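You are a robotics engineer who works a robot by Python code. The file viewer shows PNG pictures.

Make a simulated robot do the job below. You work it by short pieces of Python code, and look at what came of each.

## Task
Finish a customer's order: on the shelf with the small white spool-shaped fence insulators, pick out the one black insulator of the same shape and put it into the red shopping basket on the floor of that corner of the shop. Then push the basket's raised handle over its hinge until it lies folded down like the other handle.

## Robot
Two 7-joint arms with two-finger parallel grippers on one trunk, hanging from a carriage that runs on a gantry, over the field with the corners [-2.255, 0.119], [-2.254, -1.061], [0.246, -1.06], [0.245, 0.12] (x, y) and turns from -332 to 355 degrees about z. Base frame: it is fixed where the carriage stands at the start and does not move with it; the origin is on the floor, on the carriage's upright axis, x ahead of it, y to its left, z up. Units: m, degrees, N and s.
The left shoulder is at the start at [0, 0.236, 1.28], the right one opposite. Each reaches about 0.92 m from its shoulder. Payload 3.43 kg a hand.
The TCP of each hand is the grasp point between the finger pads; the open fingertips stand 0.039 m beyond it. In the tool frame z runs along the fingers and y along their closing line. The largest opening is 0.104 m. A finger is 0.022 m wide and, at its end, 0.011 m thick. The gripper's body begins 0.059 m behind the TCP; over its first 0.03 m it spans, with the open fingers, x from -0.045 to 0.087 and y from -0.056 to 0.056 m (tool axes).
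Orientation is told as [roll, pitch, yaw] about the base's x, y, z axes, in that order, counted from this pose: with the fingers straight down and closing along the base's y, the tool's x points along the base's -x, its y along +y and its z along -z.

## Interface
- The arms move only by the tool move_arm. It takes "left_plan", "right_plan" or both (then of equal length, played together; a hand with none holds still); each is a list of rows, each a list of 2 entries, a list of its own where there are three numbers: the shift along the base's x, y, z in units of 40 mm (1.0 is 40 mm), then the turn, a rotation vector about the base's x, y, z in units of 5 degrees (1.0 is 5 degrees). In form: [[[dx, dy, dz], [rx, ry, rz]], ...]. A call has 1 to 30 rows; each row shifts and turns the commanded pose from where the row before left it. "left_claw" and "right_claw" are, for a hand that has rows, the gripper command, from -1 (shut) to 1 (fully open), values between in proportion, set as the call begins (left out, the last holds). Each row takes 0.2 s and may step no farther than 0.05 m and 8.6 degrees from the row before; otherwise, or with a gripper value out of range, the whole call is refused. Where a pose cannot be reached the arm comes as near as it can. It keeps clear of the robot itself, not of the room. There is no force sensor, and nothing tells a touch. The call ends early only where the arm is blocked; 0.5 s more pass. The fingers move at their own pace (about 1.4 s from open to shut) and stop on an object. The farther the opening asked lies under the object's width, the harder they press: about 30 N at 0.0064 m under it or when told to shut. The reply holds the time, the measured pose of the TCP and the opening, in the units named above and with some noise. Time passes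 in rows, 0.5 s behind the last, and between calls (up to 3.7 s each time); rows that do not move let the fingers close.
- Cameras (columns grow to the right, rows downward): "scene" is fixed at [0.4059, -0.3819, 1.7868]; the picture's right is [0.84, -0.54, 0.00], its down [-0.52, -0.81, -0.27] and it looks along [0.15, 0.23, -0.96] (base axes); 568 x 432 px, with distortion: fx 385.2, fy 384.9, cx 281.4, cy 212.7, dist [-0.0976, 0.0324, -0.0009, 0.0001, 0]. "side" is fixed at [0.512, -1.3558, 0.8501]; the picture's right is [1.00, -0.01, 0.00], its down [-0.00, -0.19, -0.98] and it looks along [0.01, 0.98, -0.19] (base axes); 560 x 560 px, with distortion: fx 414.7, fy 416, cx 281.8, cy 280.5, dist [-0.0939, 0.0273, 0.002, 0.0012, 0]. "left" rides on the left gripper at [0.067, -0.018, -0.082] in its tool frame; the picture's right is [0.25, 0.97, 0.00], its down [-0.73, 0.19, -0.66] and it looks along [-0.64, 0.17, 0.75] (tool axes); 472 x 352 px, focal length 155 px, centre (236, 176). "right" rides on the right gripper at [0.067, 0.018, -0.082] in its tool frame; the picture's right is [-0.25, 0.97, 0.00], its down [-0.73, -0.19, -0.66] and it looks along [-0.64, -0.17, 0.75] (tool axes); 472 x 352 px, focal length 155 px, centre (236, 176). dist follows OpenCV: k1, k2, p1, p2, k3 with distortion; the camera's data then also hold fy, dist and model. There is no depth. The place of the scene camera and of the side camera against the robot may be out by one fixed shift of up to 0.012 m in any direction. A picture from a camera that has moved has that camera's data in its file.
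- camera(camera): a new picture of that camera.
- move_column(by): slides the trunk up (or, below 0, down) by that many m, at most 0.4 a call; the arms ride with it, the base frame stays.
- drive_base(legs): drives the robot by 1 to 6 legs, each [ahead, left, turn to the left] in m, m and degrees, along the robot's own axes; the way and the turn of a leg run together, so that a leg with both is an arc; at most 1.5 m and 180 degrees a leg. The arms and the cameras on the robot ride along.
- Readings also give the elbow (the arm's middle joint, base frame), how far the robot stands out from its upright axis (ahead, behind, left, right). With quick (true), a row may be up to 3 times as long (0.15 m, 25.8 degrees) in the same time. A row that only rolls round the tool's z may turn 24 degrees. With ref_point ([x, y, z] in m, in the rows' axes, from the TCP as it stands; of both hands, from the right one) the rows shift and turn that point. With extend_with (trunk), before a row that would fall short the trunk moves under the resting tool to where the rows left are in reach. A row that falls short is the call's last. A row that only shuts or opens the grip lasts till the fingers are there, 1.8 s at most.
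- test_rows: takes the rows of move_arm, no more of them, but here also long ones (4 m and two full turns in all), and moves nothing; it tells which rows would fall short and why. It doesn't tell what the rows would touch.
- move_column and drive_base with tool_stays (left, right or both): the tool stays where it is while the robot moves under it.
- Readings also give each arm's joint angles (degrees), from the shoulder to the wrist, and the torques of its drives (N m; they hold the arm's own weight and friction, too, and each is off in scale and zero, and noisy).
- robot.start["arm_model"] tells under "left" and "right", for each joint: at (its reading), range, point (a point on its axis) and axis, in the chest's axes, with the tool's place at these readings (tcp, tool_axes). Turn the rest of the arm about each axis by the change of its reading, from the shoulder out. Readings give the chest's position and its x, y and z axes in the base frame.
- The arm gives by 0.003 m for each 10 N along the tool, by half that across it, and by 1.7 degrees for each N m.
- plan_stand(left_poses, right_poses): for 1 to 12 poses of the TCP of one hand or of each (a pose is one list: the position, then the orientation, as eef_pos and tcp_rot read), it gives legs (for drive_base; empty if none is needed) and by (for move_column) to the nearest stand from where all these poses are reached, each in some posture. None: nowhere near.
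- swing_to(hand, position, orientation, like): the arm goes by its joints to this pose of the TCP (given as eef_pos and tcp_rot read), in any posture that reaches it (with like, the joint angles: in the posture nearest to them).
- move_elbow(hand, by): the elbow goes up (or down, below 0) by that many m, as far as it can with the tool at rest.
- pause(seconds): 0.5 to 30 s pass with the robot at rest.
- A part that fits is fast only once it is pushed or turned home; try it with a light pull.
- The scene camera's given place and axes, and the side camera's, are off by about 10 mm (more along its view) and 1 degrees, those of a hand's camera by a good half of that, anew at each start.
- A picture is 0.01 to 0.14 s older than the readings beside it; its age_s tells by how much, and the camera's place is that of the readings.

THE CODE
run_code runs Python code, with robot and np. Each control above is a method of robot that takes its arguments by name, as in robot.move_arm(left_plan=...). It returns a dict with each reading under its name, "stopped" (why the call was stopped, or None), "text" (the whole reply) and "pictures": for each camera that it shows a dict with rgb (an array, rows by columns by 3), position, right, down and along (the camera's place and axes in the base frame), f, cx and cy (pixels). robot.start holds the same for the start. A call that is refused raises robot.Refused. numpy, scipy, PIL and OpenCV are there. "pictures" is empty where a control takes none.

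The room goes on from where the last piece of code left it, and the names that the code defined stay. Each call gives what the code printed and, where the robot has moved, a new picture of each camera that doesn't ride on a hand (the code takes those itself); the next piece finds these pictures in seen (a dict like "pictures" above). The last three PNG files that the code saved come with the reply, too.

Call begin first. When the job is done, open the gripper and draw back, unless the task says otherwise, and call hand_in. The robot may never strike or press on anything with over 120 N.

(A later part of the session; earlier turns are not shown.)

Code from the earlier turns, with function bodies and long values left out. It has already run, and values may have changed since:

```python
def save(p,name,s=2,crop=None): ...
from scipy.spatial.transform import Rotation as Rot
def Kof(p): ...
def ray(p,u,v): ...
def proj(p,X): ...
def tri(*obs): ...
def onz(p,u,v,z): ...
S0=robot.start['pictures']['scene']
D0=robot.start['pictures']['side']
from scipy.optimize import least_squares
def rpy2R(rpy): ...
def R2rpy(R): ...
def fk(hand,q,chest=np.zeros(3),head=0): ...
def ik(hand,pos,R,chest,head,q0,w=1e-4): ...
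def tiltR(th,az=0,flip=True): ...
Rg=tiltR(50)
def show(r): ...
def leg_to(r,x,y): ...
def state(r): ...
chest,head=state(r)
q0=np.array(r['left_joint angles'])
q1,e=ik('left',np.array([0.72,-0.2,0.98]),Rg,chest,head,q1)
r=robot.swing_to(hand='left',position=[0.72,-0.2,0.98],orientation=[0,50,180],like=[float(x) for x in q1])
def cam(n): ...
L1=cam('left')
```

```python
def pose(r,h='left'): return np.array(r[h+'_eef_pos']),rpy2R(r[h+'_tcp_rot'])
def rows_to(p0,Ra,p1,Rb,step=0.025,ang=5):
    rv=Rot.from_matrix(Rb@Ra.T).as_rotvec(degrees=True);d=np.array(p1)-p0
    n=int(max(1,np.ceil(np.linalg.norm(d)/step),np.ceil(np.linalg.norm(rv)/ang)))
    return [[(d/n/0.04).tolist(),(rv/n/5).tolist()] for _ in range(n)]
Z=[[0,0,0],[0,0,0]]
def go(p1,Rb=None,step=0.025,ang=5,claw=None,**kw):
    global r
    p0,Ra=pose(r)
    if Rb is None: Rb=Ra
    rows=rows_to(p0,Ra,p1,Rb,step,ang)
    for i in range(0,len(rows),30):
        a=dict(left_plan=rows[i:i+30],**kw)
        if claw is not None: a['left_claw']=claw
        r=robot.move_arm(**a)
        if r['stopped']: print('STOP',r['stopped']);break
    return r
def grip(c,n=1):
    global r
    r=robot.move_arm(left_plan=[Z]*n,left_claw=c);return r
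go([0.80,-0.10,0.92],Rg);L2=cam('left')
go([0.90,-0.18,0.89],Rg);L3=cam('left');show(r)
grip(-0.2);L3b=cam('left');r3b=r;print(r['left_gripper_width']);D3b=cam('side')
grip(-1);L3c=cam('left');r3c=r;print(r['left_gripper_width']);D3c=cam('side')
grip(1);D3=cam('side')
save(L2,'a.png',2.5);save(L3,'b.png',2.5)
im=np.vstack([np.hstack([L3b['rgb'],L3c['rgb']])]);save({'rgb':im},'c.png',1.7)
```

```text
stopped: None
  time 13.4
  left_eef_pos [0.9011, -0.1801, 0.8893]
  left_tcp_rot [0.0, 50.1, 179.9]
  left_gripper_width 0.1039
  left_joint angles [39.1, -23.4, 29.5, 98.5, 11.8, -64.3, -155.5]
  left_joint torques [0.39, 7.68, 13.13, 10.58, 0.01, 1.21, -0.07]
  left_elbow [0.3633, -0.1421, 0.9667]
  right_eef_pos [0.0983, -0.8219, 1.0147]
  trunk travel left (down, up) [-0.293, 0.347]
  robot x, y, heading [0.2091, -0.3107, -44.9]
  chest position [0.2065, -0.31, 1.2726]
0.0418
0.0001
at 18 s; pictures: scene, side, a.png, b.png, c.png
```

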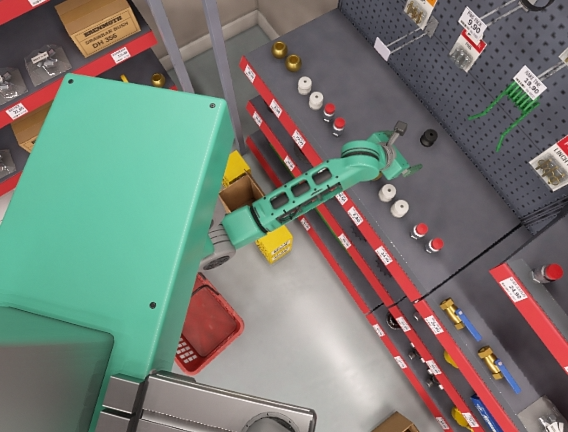

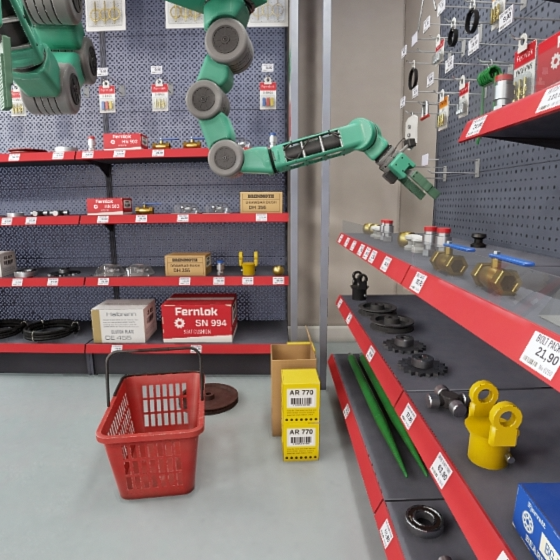

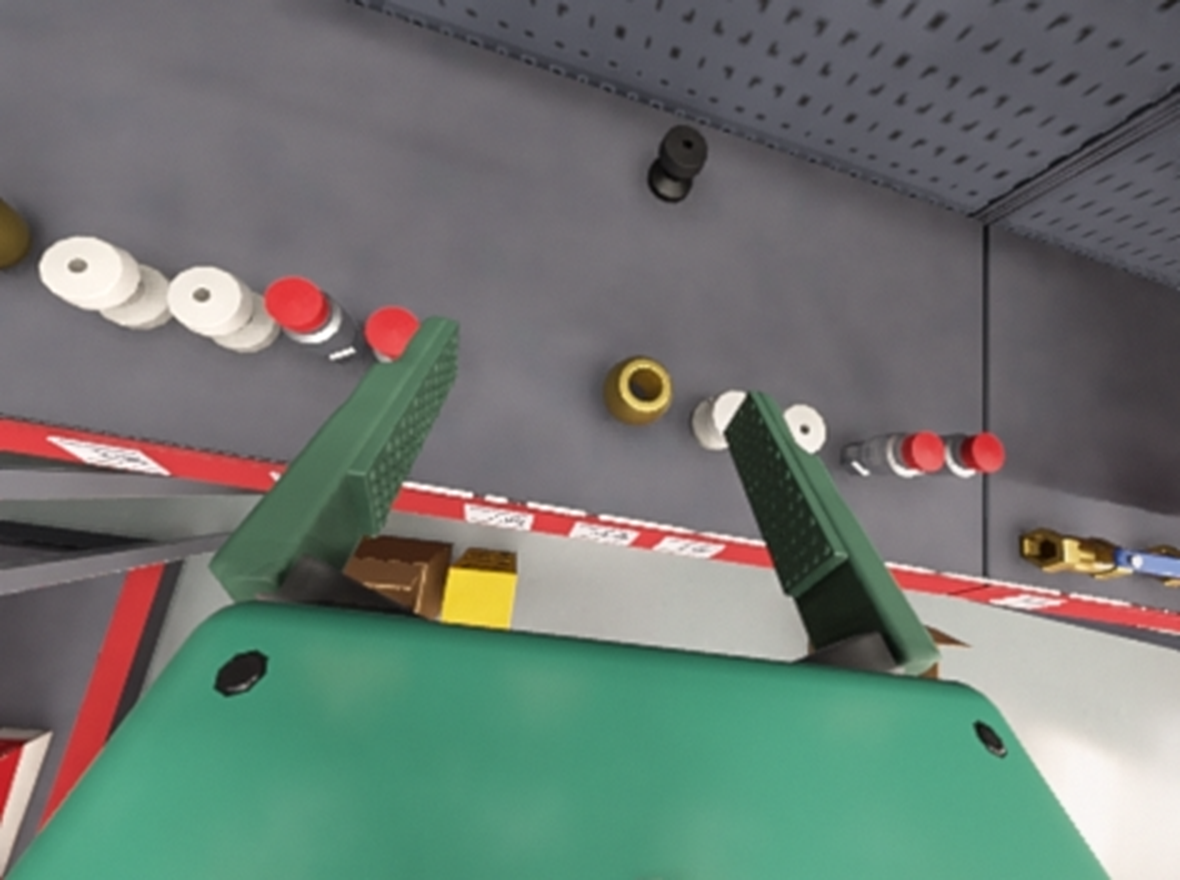

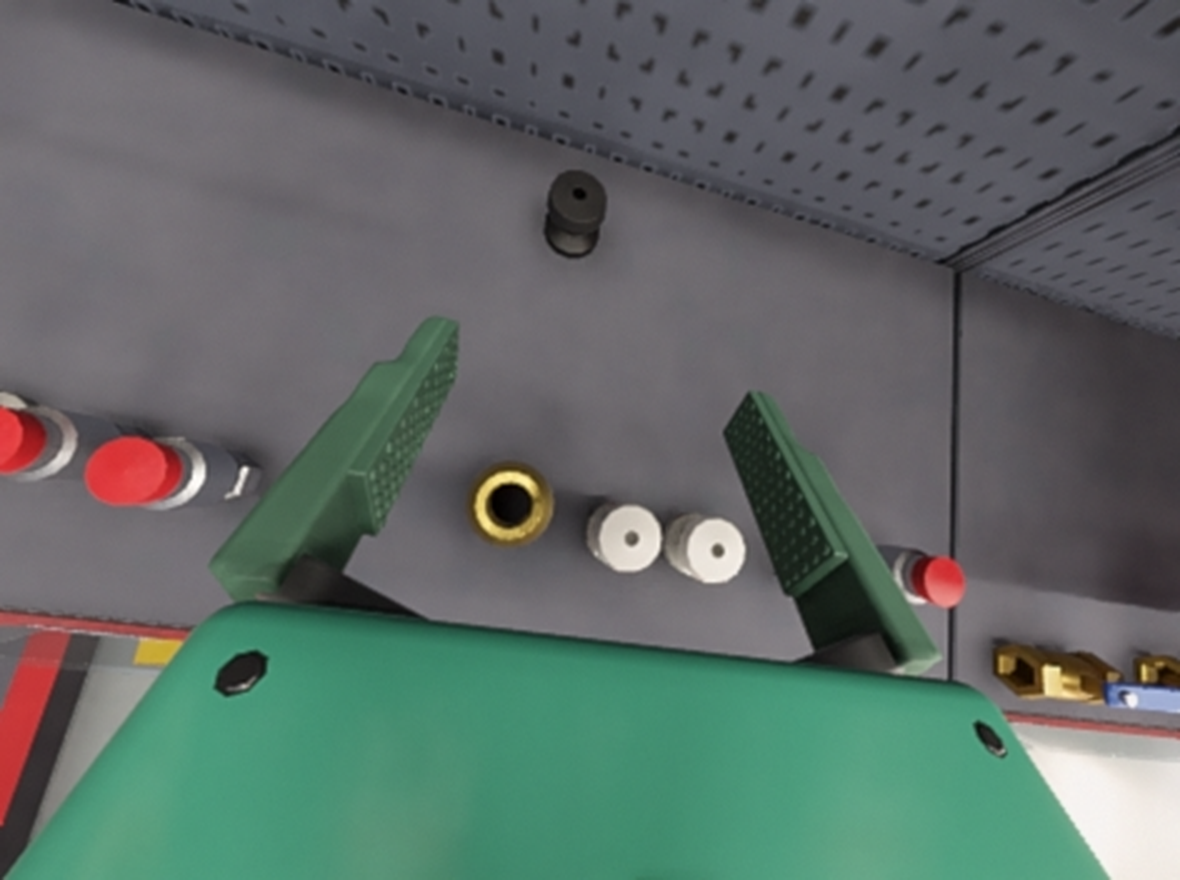

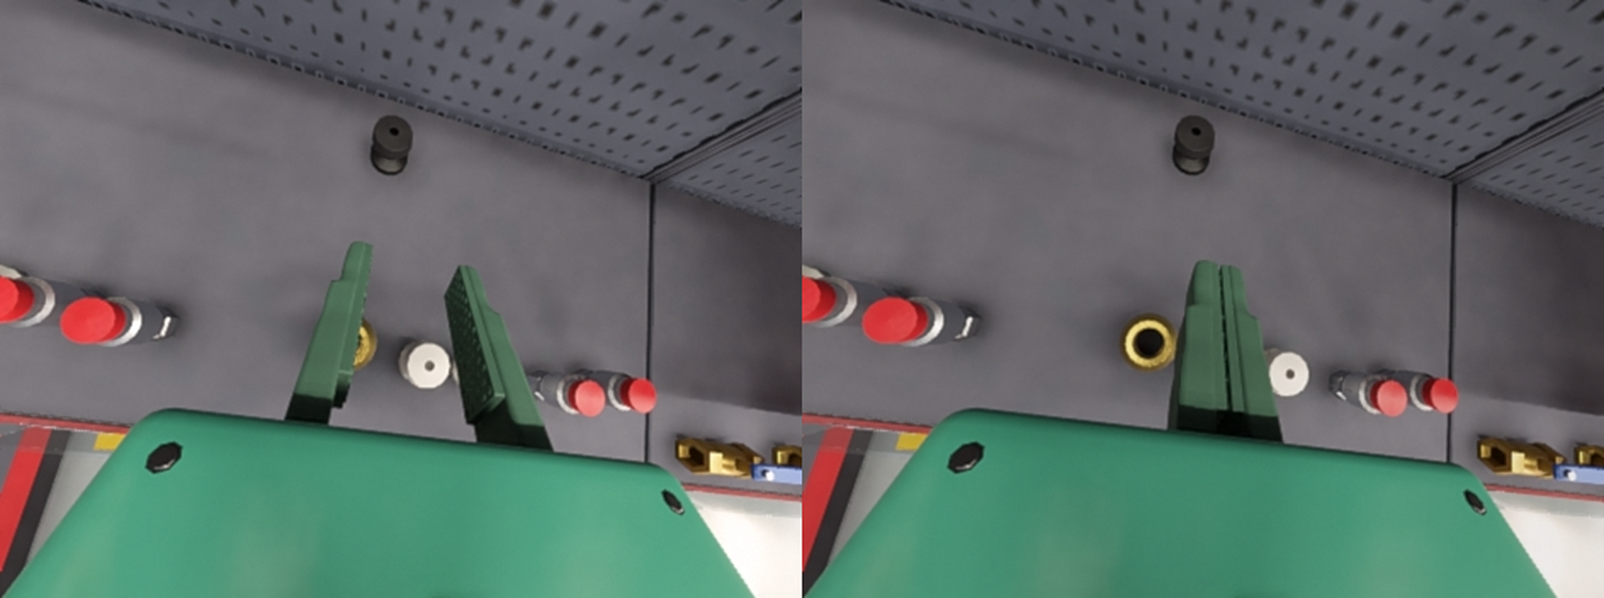

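```python
def P(p,u,v,s=2.5): return (p,(u+0.5)/s-0.5,(v+0.5)/s-0.5)
print('hole',tri(P(L1,576,98),P(L2,687,144),P(L3,579,193)))
print('white1 hole',tri(P(L1,611,324),P(L3,631,539)))
print('white2 hole',tri(P(L1,670,338),P(L2,804,429),P(L3,717,550)))
print('joint back',tri(P(L1,865,180),P(L2,987,225),P(L3,958,270)))
print('whiteA hole',tri(P(L1,151,207),P(L2,201,295)))
def tool_hit(p,rr,u,v,ax,val):
    t,R=pose(rr);o,d=ray(p,u,v);o=R.T@(o-t);d=R.T@d
    return o+d*(val-o[ax])/d[ax]
print('open L',tool_hit(*[P(L3,458,322)[0],r3b],*P(L3,458,322)[1:],0,0.011))
print('open R',tool_hit(*[P(L3,458,322)[0],r3b],*P(L3,750,392)[1:],0,0.011))
print('open R low',tool_hit(*[P(L3,458,322)[0],r3b],*P(L3,724,432)[1:],1,0.052))
print('open R up',tool_hit(*[P(L3,458,322)[0],r3b],*P(L3,750,392)[1:],1,0.052))
print('half L',tool_hit(L3b,r3b,*P(L3,372,244,1.7)[1:],0,0.011))
print('half R',tool_hit(L3b,r3b,*P(L3,460,266,1.7)[1:],0,0.011))
print('shut',tool_hit(L3c,r3c,*P(L3,1220-802,264,1.7)[1:],0,0.011))
im=np.hstack([d['rgb'][130:260,370:500] for d in (D3,D3b,D3c)]);save({'rgb':im},'a.png',4)
save(L3,'b.png',10,(200,55,265,115))
print(proj(D3,pose(r)[0]),proj(D3,pose(r)[0]+pose(r)[1][:,2]*0.039))
```

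```text
hole (array([ 1.085, -0.167,  0.765]), [0.0012, 0.0005, 0.001])
white1 hole (array([ 0.868, -0.238,  0.762]), [0.0012, 0.0012])
white2 hole (array([ 0.869, -0.295,  0.761]), [0.0009, 0.0007, 0.0014])
joint back (array([ 1.16 , -0.534,  0.725]), [0.0004, 0.0025, 0.0021])
whiteA hole (array([0.868, 0.121, 0.764]), [0.0005, 0.0005])
open L [ 0.011 -0.043  0.025]
open R [0.011 0.051 0.025]
open R low [-0.008  0.052  0.026]
open R up [0.01  0.052 0.026]
half L [ 0.011 -0.017  0.018]
half R [0.011 0.023 0.017]
shut [0.011 0.003 0.011]
[[414.537 187.162]] [[424.399 196.354]]
at 18 s; pictures: a.png, b.png
```

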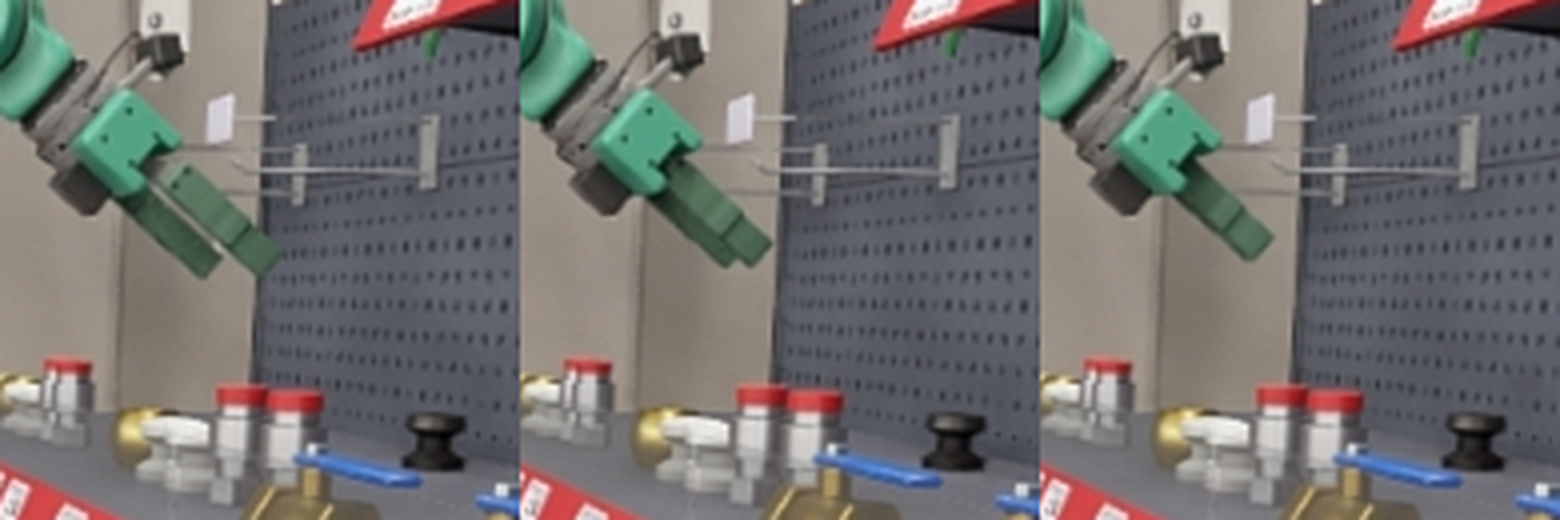

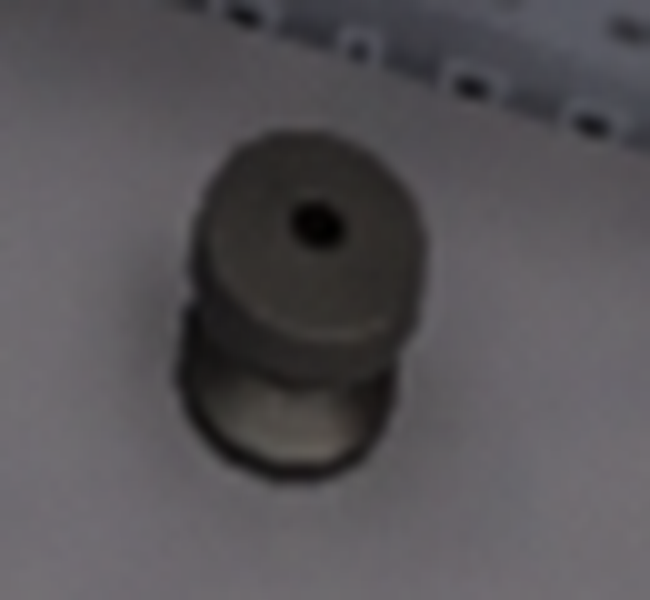

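```python
views=[]
def snap():
    o=robot.camera(camera='left');p=o['pictures']['left'];views.append(p);return p
rollz=lambda R,a:R@Rot.from_euler('z',a,degrees=True).as_matrix()
poses=[([0.86,-0.20,0.89],rollz(tiltR(45),-35)),([0.84,-0.16,0.88],rollz(tiltR(25),-60)),([0.88,-0.2,0.88],tiltR(70))]
for p,R in poses:
    q,e=ik('left',np.array(p),R,*state(r),np.array(r['left_joint angles']));print(q,e,fk('left',q,*state(r))[2][3:])
poses=[([0.86,-0.20,0.89],rollz(tiltR(45),35)),([0.84,-0.16,0.88],rollz(tiltR(25),60))]
for p,R in poses:
    q,e=ik('left',np.array(p),R,*state(r),np.array(r['left_joint angles']));print(q,e)
```

```text
[  35.368  -29.354   32.63   102.946   12.53   -72.809 -114.251] 4.352018495108702e-05 [[ 0.341 -0.138  0.972]
 [ 0.466 -0.159  0.97 ]
 [ 0.708 -0.2    1.042]
 [ 0.758 -0.2    0.992]]
[  42.437  -27.8     44.934   92.038   30.367 -101.462  -86.105] 8.538075169800592e-05 [[ 0.382 -0.144  0.986]
 [ 0.508 -0.149  0.99 ]
 [ 0.749 -0.16   1.074]
 [ 0.779 -0.16   1.011]]
[  34.452  -29.344   20.108  102.983  -15.55   -30.018 -147.647] 8.581604824433671e-05 [[ 0.307 -0.131  0.966]
 [ 0.427 -0.153  0.937]
 [ 0.678 -0.2    0.953]
 [ 0.744 -0.2    0.929]]
[  31.428   -3.318  -12.374  126.587    7.619  -82.796 -170.   ] 0.143533850730984
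[  40.204   14.428  -13.007  116.537   49.499 -140.591 -170.   ] 0.36521299691452197
at 18 s; pictures: none, as the robot has not moved
```

```python
poses=[([0.86,-0.20,0.89],rollz(tiltR(45),-35)),([0.84,-0.16,0.88],rollz(tiltR(25),-60)),([0.88,-0.2,0.88],tiltR(68))]
V=[]
for p,R in poses:
    go(p,R,ang=6);robot.pause(seconds=0.5);V.append(cam('left'))
show(r)
for i,v in enumerate(V): save(v,'abc'[i]+'.png',2.5)
```

```text
stopped: None
  time 25.0
  left_eef_pos [0.8816, -0.2021, 0.8816]
  left_tcp_rot [0.4, 67.8, -179.2]
  left_gripper_width 0.1041
  left_joint angles [34.0, -31.0, 24.4, 100.3, -14.3, -32.6, -147.0]
  left_joint torques [0.15, 4.82, 11.74, 10.38, -0.14, 1.26, -0.05]
  left_elbow [0.3082, -0.1311, 0.9754]
  right_eef_pos [0.0985, -0.822, 1.0147]
  trunk travel left (down, up) [-0.293, 0.347]
  robot x, y, heading [0.2091, -0.3107, -44.9]
  chest position [0.2078, -0.3105, 1.2788]
at 26 s; pictures: scene, side, a.png, b.png, c.png
```

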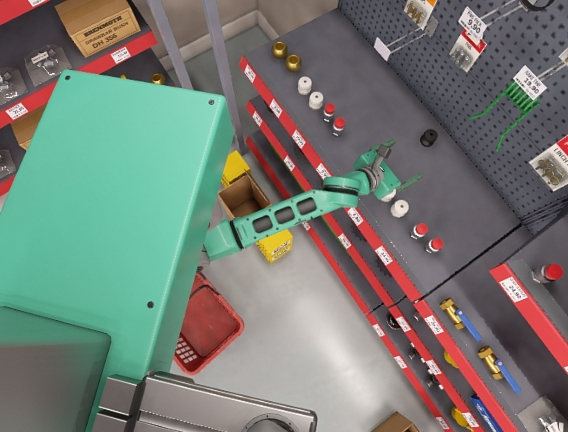

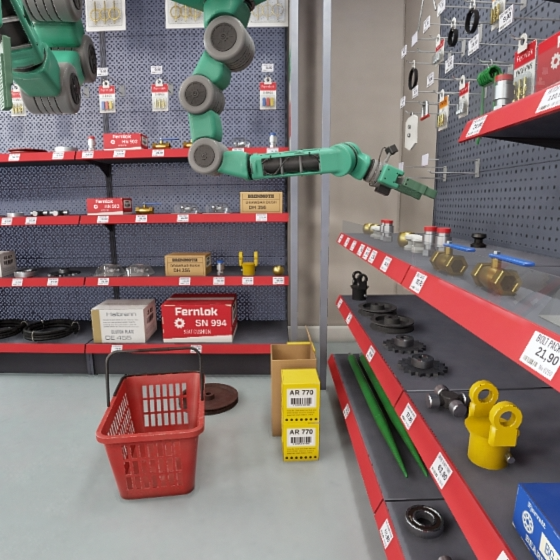

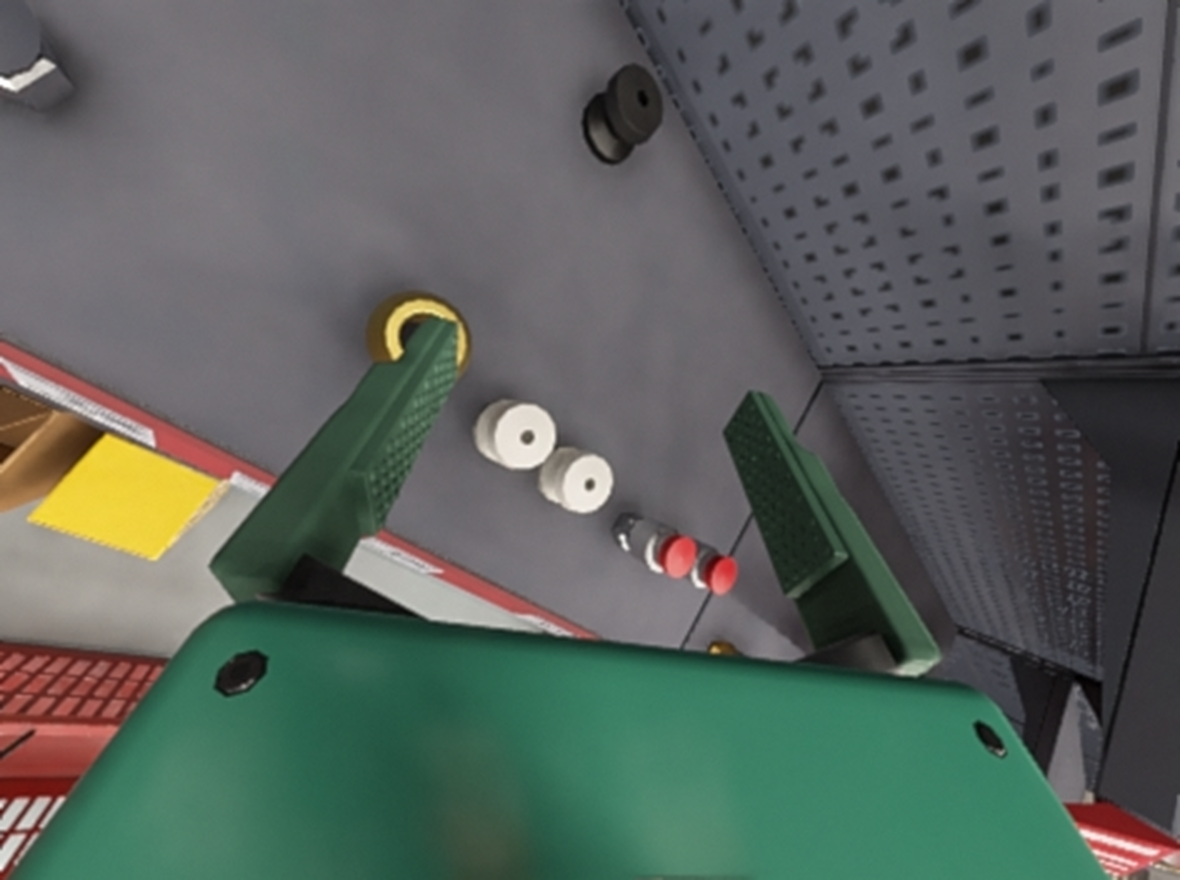

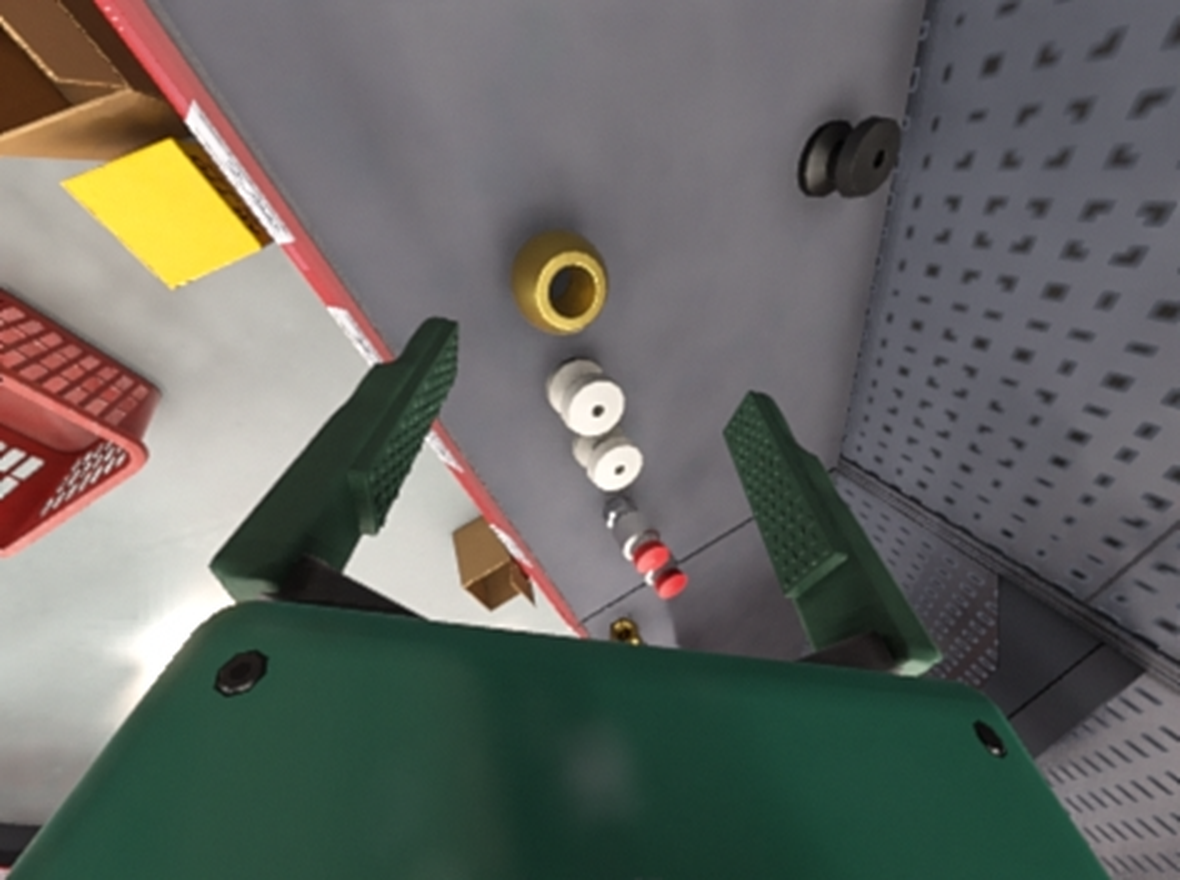

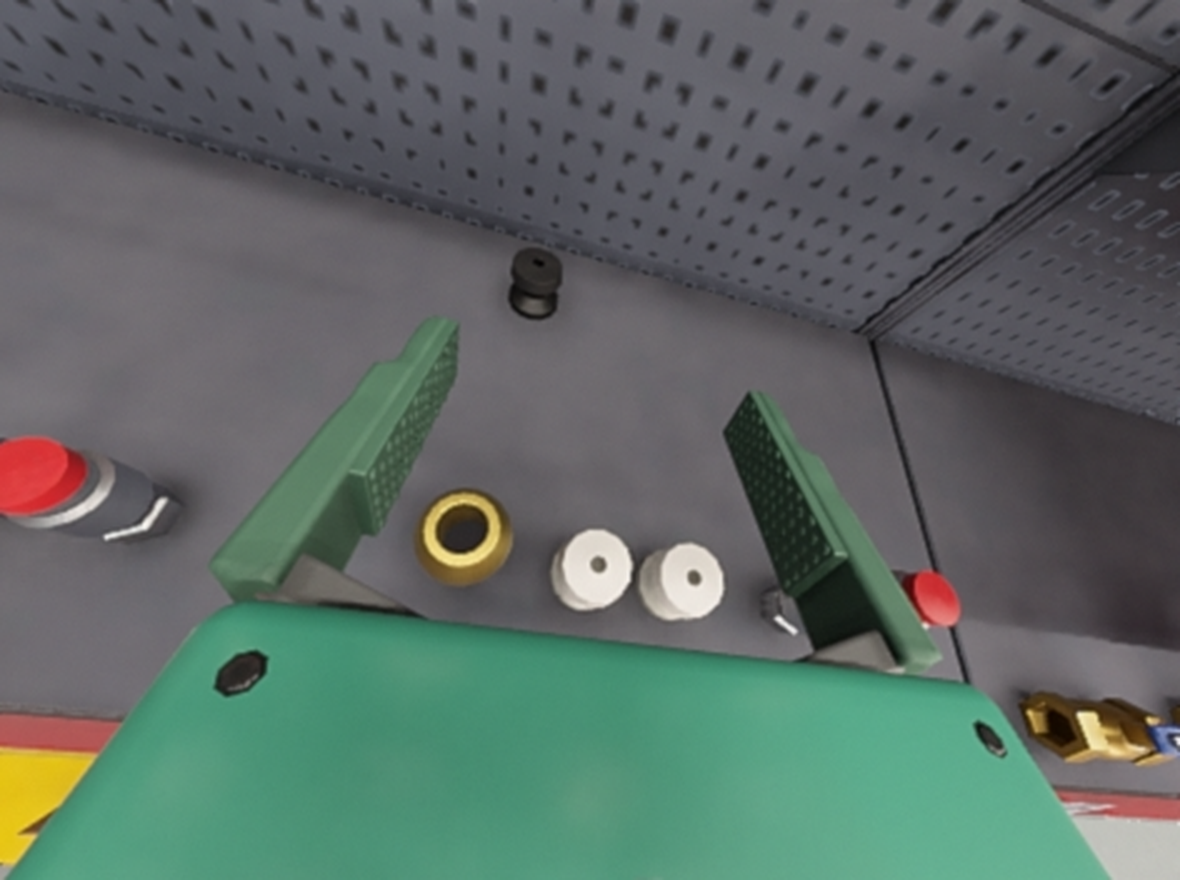

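```python
obs={'black':[P(L1,576,98),P(L2,687,144),P(L3,579,193),P(V[0],643,97),P(V[1],878,158),P(V[2],538,262)],
'w1':[P(L1,611,324),P(L3,631,539),P(V[0],527,437),P(V[1],598,411),P(V[2],598,564)],
'w2':[P(L1,670,338),P(L2,804,429),P(L3,717,550),P(V[0],590,484),P(V[1],620,469),P(V[2],694,577)],
'joint':[P(L1,865,180),P(L2,987,225),P(L3,958,270),P(V[0],823,379),P(V[1],836,468),P(V[2],872,340)],
'wA':[P(L1,151,207),P(L2,201,295)],'wB':[P(L1,49,180),P(L2,77,265)],
'cap2':[P(L1,823,356),P(L2,986,452),P(L3,944,582),P(V[0],723,574),P(V[1],672,584),P(V[2],938,598)],
'ybox':[P(V[0],28,520),P(V[1],60,183),P(L1,398,577)],
}
def corr(p,x):
    C=np.stack([p['right'],p['down'],p['along']],1)
    U,_,Vt=np.linalg.svd(C);C=U@Vt
    C2=C@Rot.from_rotvec(x[3:6]).as_matrix()
    q=dict(p);q.update(position=np.array(p['position'])+C@x[:3],right=C2[:,0],down=C2[:,1],along=C2[:,2]);return q
print({k:tri(*v) for k,v in obs.items()})
obs.pop('ybox')
names=list(obs)
# finger corners as a tool-frame constraint
t3,R3=pose(r3b)
fing=[(np.array([0.011,-0.052,0.038]),P(L3b,458,322)),(np.array([0.011,0.052,0.038]),P(L3b,750,392)),(np.array([-0.011,0.052,0.038]),P(L3b,724,432))]
def res(x,wf):
    o=[]
    for i,n in enumerate(names):
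        for p,u,v in obs[n]: o+=list(proj(corr(p,x),x[6+3*i:9+3*i])[0]-[u,v])
    for X,(p,u,v) in fing: o+=list(wf*(proj(corr(p,x),t3+R3@X)[0]-[u,v]))
    return np.r_[o,x[:3]/0.006*0.5,x[3:6]/0.01*0.5]
x0=np.r_[np.zeros(6),np.concatenate([tri(*obs[n])[0] for n in names])]
for wf in (0,0.4):
    s=least_squares(res,x0,args=(wf,),x_scale=0.01)
    print(wf,s.x[:3]*1000,np.degrees(s.x[3:6]),np.sqrt(np.mean(s.fun**2)),s.fun[-12:-6])
    print({n:s.x[6+3*i:9+3*i].round(4).tolist() for i,n in enumerate(names)})
XC=s.x[:6]
```

```text
{'black': (array([ 1.083, -0.166,  0.768]), [0.0018, 0.0019, 0.0012, 0.0026, 0.005, 0.0033]), 'w1': (array([ 0.869, -0.237,  0.766]), [0.0031, 0.0021, 0.0017, 0.0044, 0.002]), 'w2': (array([ 0.871, -0.294,  0.764]), [0.0024, 0.0024, 0.0022, 0.0025, 0.0054, 0.0023]), 'joint': (array([ 1.164, -0.535,  0.723]), [0.0011, 0.0046, 0.0011, 0.0037, 0.0058, 0.0047]), 'wA': (array([0.868, 0.121, 0.764]), [0.0005, 0.0005]), 'wB': (array([0.87 , 0.185, 0.763]), [0.0002, 0.0002]), 'cap2': (array([ 0.876, -0.433,  0.79 ]), [0.0016, 0.0025, 0.0027, 0.0025, 0.0056, 0.0026]), 'ybox': (array([ 0.52 , -0.003,  0.271]), [0.0021, 0.0015, 0.0007])}
0 [-2.662 -6.257 -2.941] [-0.367 -0.414 -0.351] 0.2570908199855653 [-0. -0.  0. -0. -0.  0.]
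{'black': [1.0904, -0.16, 0.7623], 'w1': [0.8714, -0.2316, 0.7638], 'w2': [0.8731, -0.2893, 0.7628], 'joint': [1.166, -0.528, 0.721], 'wA': [0.8706, 0.1301, 0.7639], 'wB': [0.8718, 0.1951, 0.7635], 'cap2': [0.8785, -0.4284, 0.7901]}
0.4 [-2.843 -5.917 -3.66 ] [-0.365 -0.441 -0.325] 0.2700423065776341 [-0.067 -0.14   0.185 -0.139 -0.231  0.568]
{'black': [1.0897, -0.1597, 0.763], 'w1': [0.8708, -0.2312, 0.7645], 'w2': [0.8725, -0.2889, 0.7634], 'joint': [1.1653, -0.5277, 0.7214], 'wA': [0.8701, 0.1301, 0.765], 'wB': [0.8713, 0.195, 0.7647], 'cap2': [0.8779, -0.428, 0.7906]}
at 26 s; pictures: none, as the robot has not moved
```

```python
def camc(): return corr(cam('left'),XC)
for z in (0.05,0.06,0.07,0.08,0.1):
    for o in ([0,0,180],[0,15,180],[0,30,180]):
        try: print(z,o,robot.plan_stand(left_poses=[[0.11,-0.04,z]+o])['text'].replace('\n',' '))
        except Exception as e: print(z,o,e)
for th in (30,35,40):
    for cz in (1.28,1.2,1.12):
        c,h=state(r);c[2]=cz
        q,e=ik('left',np.array([1.08,-0.16,0.765]),tiltR(th),c,h,np.array([40,10,20,50,10,-60,-160.]));print(th,cz,q,round(e,4),fk('left',q,c,h)[2][[3,5]].ravel())
print(tri((S0,470,118),(D0,482,110)))
```

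```text
0.05 [0, 0, 180] legs: None by: None
0.05 [0, 15, 180] legs: None by: None
0.05 [0, 30, 180] legs: None by: None
0.06 [0, 0, 180] legs: None by: None
0.06 [0, 15, 180] legs: None by: None
0.06 [0, 30, 180] legs: None by: None
0.07 [0, 0, 180] legs: None by: None
0.07 [0, 15, 180] legs: None by: None
0.07 [0, 30, 180] legs: None by: None
0.08 [0, 0, 180] legs: None by: None
0.08 [0, 15, 180] legs: None by: None
0.08 [0, 30, 180] legs: None by: None
0.1 [0, 0, 180] legs: None by: None
0.1 [0, 15, 180] legs: None by: None
0.1 [0, 30, 180] legs: None by: None
30 1.28 [  43.44    35.82    10.253   32.234   13.965  -56.419 -162.925] 0.0 [ 0.612 -0.15   1.064  0.973 -0.16   0.951]
30 1.2 [  43.439   27.122   22.319   41.89    19.138  -72.189 -158.179] 0.0 [ 0.595 -0.15   0.979  0.973 -0.16   0.951]
30 1.12 [  43.439   24.728   30.518   46.344   23.793  -84.995 -153.76 ] 0.0 [ 0.596 -0.15   0.912  0.973 -0.16   0.951]
35 1.28 [  43.397   30.464   12.441   36.344   12.262  -51.588 -164.144] 0.0 [ 0.594 -0.15   1.048  0.957 -0.16   0.941]
35 1.2 [  43.397   22.784   23.155   45.991   17.152  -66.814 -159.822] 0.0 [ 0.579 -0.149  0.965  0.957 -0.16   0.941]
35 1.12 [  43.397   20.56    30.876   50.851   21.611  -79.576 -155.68 ] 0.0 [ 0.581 -0.15   0.897  0.957 -0.16   0.941]
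40 1.28 [  43.356   26.411   13.441   39.594   10.285  -45.907 -165.485] 0.0 [ 0.579 -0.15   1.035  0.942 -0.16   0.929]
40 1.2 [  43.355   19.166   23.361   49.49    15.028  -60.876 -161.528] 0.0 [ 0.565 -0.149  0.953  0.942 -0.16   0.929]
40 1.12 [  43.355   16.948   30.734   54.84    19.337  -73.662 -157.646] 0.0 [ 0.566 -0.149  0.884  0.942 -0.16   0.929]
(array([ 1.011, -0.266,  1.067]), [0.0332, 0.0332])
at 26 s; pictures: scene, side
```

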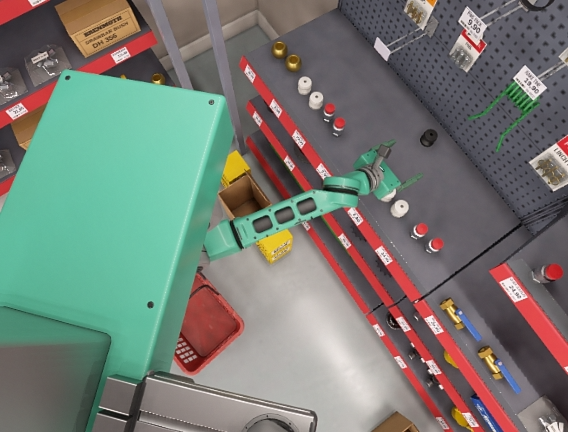

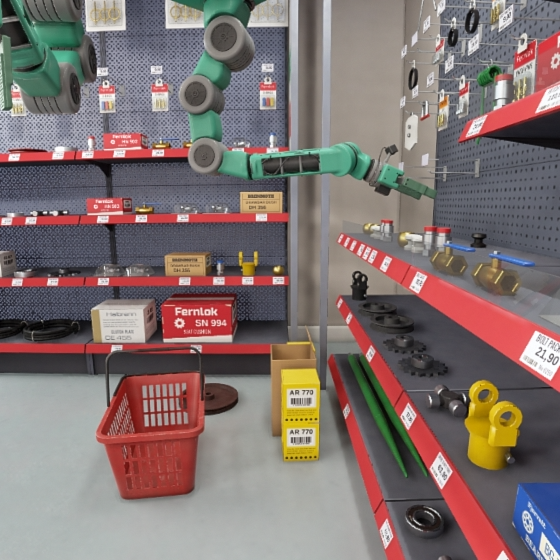

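```python
for z in (0.12,0.14,0.17,0.2,0.25):
    for o in ([0,0,180],[0,0,90],[0,0,0]):
        print(z,o,robot.plan_stand(left_poses=[[0.11,-0.04,z]+o])['text'].replace('\n',' '))
c=np.array([0,0,0.986])
for off in (0.0,0.05,0.1):
  for z in (0.07,0.08,0.09,0.1,0.12):
    for th in (0,15):
        q,e=ik('left',np.array([off,0.236,z]),tiltR(th),c,0,np.array([0,60,10,10,10,-30,-160.]));print(off,z,th,q.round(0),round(e,4))
print(fk('left',np.zeros(7))[0],fk('left',np.zeros(7))[2])
```

```text
0.12 [0, 0, 180] legs: None by: None
0.12 [0, 0, 90] legs: None by: None
0.12 [0, 0, 0] legs: None by: None
0.14 [0, 0, 180] legs: None by: None
0.14 [0, 0, 90] legs: None by: None
0.14 [0, 0, 0] legs: None by: None
0.17 [0, 0, 180] legs: None by: None
0.17 [0, 0, 90] legs: None by: None
0.17 [0, 0, 0] legs: None by: None
0.2 [0, 0, 180] legs: [[-0.225, -0.15, 0.0]] by: -0.2
0.2 [0, 0, 90] legs: [[-0.225, -0.075, 0.0]] by: -0.2
0.2 [0, 0, 0] legs: [[-0.225, -0.075, 0.0]] by: -0.2
0.25 [0, 0, 180] legs: [[-0.15, -0.075, 0.0]] by: -0.2
0.25 [0, 0, 90] legs: [[-0.225, -0.075, 0.0]] by: -0.2
0.25 [0, 0, 0] legs: [[-0.225, -0.075, 0.0]] by: -0.2
0.0 0.07 0 [ -13.    8.  -16.    7.    3.    0. -170.] 0.0004
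0.0 0.07 15 [ -12.   -5.  -13.   21.   -4.   12. -170.] 0.0694
0.0 0.08 0 [ -11.   16.  -24.    4.   -1.    4. -170.] 0.0239
0.0 0.08 15 [  -2.  -13.  -13.   36.  -10.    5. -170.] 0.0424
0.0 0.09 0 [ -11.   16.  -24.    4.   -1.    4. -170.] 0.1239
0.0 0.09 15 [ -17.   12.  -24.    4.   -6.   27. -170.] 0.0798
0.0 0.1 0 [  -8.  -32.   38.    4.    3.  -12. -168.] 0.0004
0.0 0.1 15 [ -18.   11.  -24.    4.   -7.   31. -170.] 0.134
0.0 0.12 0 [  -6.  -30.   -2.   58.    8.  -31. -166.] 0.0003
0.0 0.12 15 [  -0.  -42.   26.   32.  -10.   -0. -170.] 0.0002
0.05 0.07 0 [  -2.   10.  -13.    8.   -5.   -6. -170.] 0.0093
0.05 0.07 15 [  23.   -1.  -13.   19.  -37.   10. -170.] 0.0244
0.05 0.08 0 [  -3.  -13.   19.    4.   -1.  -12. -170.] 0.0123
0.05 0.08 15 [   2.   -9.  -13.   35.  -13.    2. -170.] 0.0013
0.05 0.09 0 [  -2.  -12.  -12.   47.    6.  -27. -170.] 0.008
0.05 0.09 15 [  -1.  -16.  -10.   42.   -8.   -2. -170.] 0.0001
0.05 0.1 0 [  -2.  -16.  -11.   53.    7.  -30. -170.] 0.0061
0.05 0.1 15 [  -2.  -21.   -7.   48.   -5.   -6. -170.] 0.0005
0.05 0.12 0 [  -1.  -22.   -8.   61.    9.  -36. -170.] 0.0027
0.05 0.12 15 [  -3.  -27.   -5.   57.   -2.  -11. -170.] 0.0008
0.1 0.07 0 [  -2.    8.  -13.   19.   -0.  -15. -170.] 0.0287
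0.1 0.07 15 [   2.    4.  -13.   19.  -15.    5. -170.] 0.0387
0.1 0.08 0 [  -2.   -2.   11.    4.   -1.  -15. -170.] 0.0164
0.1 0.08 15 [   0.   -9.   -1.   25.  -10.    0. -170.] 0.0002
0.1 0.09 0 [  -1.   -6.  -12.   44.    6.  -30. -170.] 0.0095
0.1 0.09 15 [   0.  -19.   18.   16.  -10.   -0. -170.] 0.0003
0.1 0.1 0 [  -1.   -9.  -12.   50.    8.  -34. -170.] 0.006
0.1 0.1 15 [   0.  -25.   29.   11.  -10.   -0. -170.] 0.0003
0.1 0.12 0 [   0.  -20.    0.   53.   10.  -39. -170.] 0.0003
0.1 0.12 15 [  -0.  -33.   45.    4.  -10.   -1. -170.] 0.0009
[ 0.     0.236 -0.915] [[ 0.     0.236  0.103]
 [ 0.     0.236  0.   ]
 [-0.     0.236 -0.162]
 [ 0.037  0.236 -0.323]
 [ 0.     0.236 -0.444]
 [ 0.     0.236 -0.7  ]
 [ 0.     0.236 -0.77 ]]
at 26 s; pictures: scene, side
```

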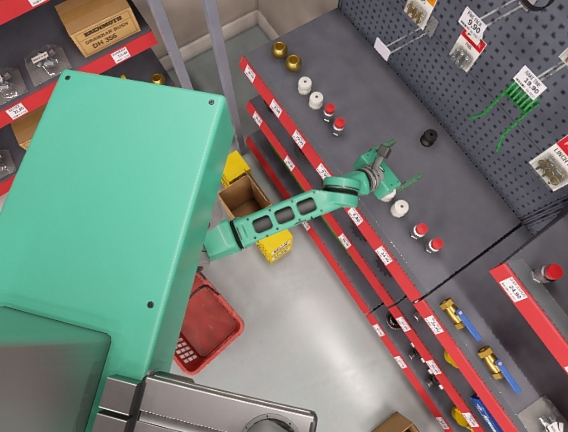

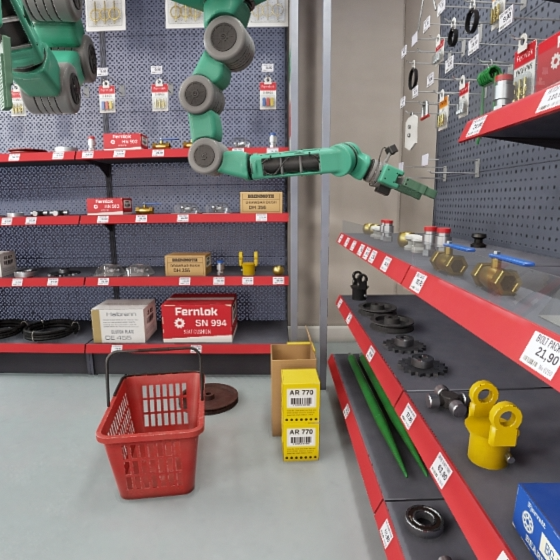

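```python
Rg=tiltR(35)
go([0.93,-0.16,0.85],Rg)
go([1.0,-0.16,0.825],Rg,step=0.02)
go([1.05,-0.16,0.81],Rg,step=0.012,claw=0.6)
show(r)
L4=camc();save(L4,'a.png',2.5)
print((proj(L4,[1.090,-0.160,0.763])+0.5)*2.5-0.5)
save(cam('side'),'b.png',5,(370,90,530,280))
save(cam('scene'),'c.png',5,(350,60,540,220))
```

```text
stopped: None
  time 30.2
  left_eef_pos [1.0538, -0.159, 0.8098]
  left_tcp_rot [-0.1, 34.7, -179.8]
  left_gripper_width 0.0828
  left_joint angles [43.2, 17.6, 21.9, 50.4, 16.1, -64.8, -159.8]
  left_joint torques [-0.01, 19.72, 16.2, 9.83, -0.09, 0.97, -0.09]
  left_elbow [0.5556, -0.1494, 1.0238]
  right_eef_pos [0.0984, -0.822, 1.0147]
  trunk travel left (down, up) [-0.293, 0.347]
  robot x, y, heading [0.2092, -0.3107, -44.9]
  chest position [0.2077, -0.3104, 1.2788]
[[604.067 347.078]]
at 30 s; pictures: scene, side, a.png, b.png, c.png
```

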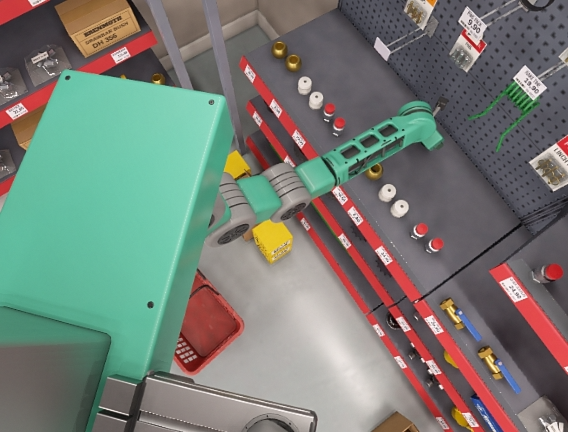

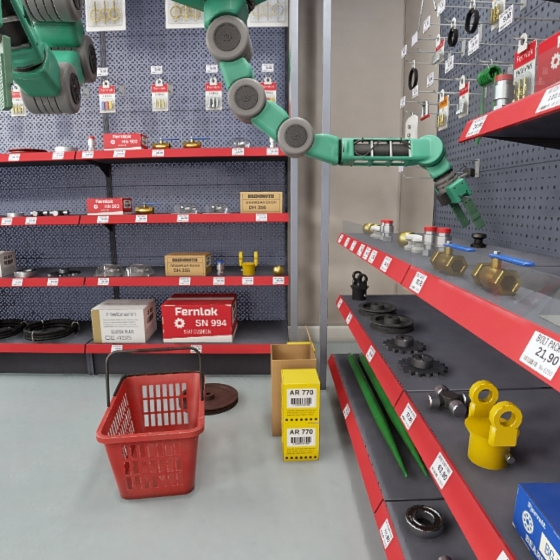

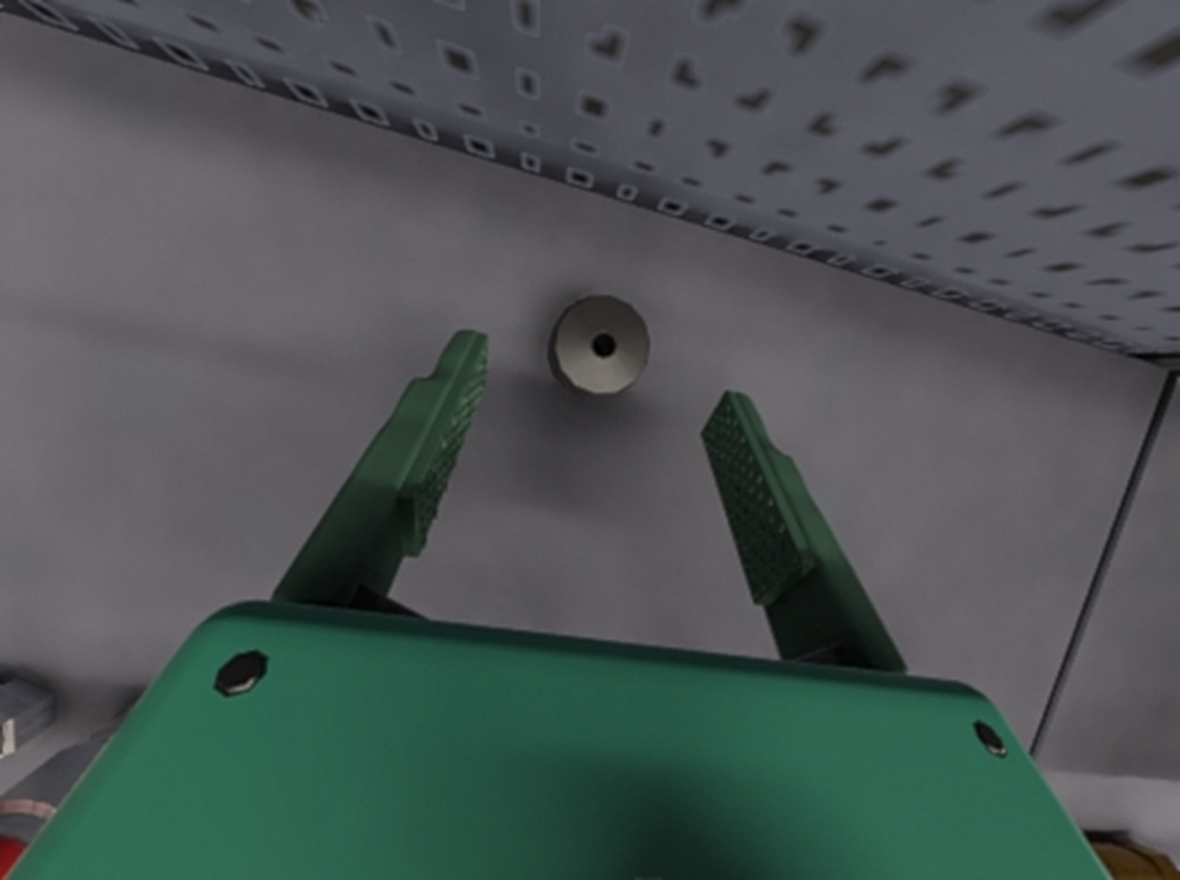

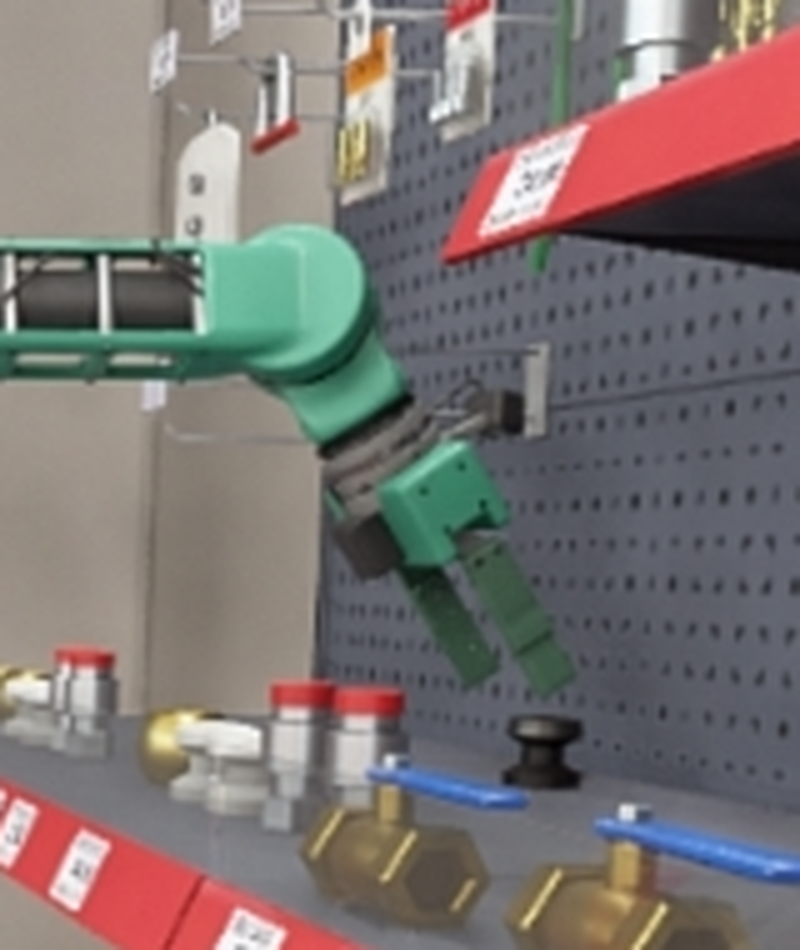

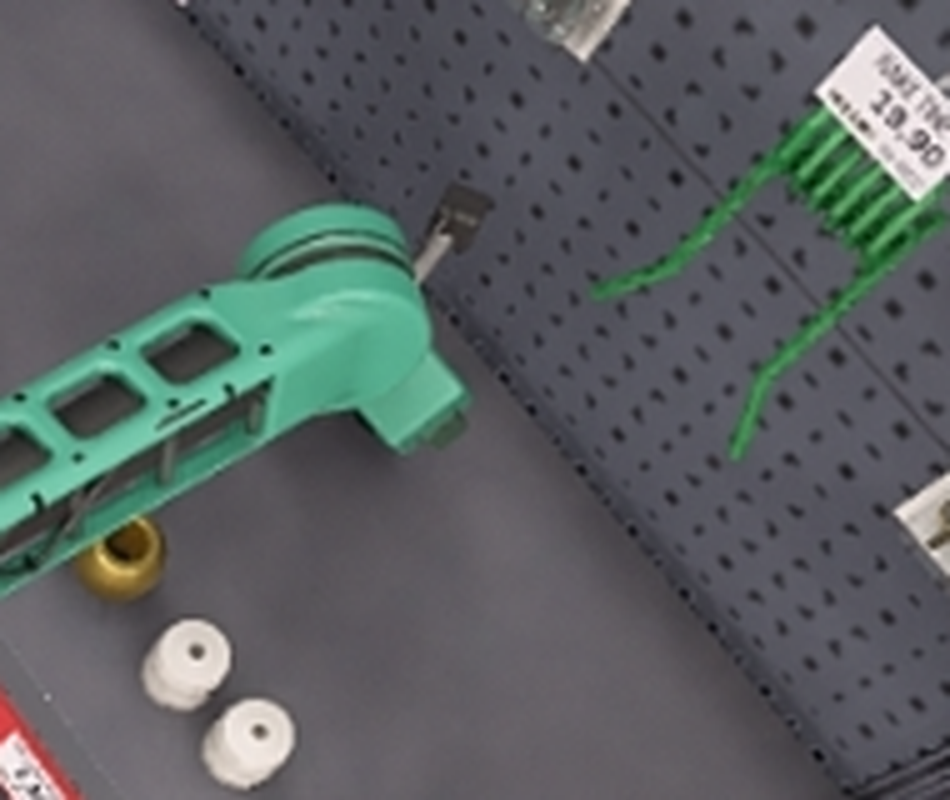

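```python
def settle(t=0.5):
    global r
    r=robot.pause(seconds=t);return r
settle();print(r['left_eef_pos'])
print(onz(L4,*P(L4,604,345)[1:],0.763))
go([1.0805,-0.160,0.769],Rg,step=0.008);settle();show(r)
L5=camc();save(L5,'a.png',2.5)
print((proj(L5,[1.090,-0.160,0.763])+0.5)*2.5-0.5)
save(cam('side'),'b.png',8,(430,170,520,265))
```

```text
[1.0552, -0.1602, 0.8096]
[ 1.091 -0.16   0.763]
stopped: None
  time 32.7
  left_eef_pos [1.0788, -0.1605, 0.7695]
  left_tcp_rot [0.1, 35.2, 179.8]
  left_gripper_width 0.0828
  left_joint angles [43.4, 29.2, 13.2, 38.3, 13.1, -53.0, -164.1]
  left_joint torques [-0.04, 20.63, 16.35, 9.65, 0.0, 0.89, 0.0]
  left_elbow [0.5905, -0.1504, 1.0421]
  right_eef_pos [0.0987, -0.8219, 1.0147]
  trunk travel left (down, up) [-0.293, 0.347]
  robot x, y, heading [0.2092, -0.3107, -44.9]
  chest position [0.2079, -0.3104, 1.2788]
[[605.906 419.907]]
at 33 s; pictures: scene, side, a.png, b.png
```

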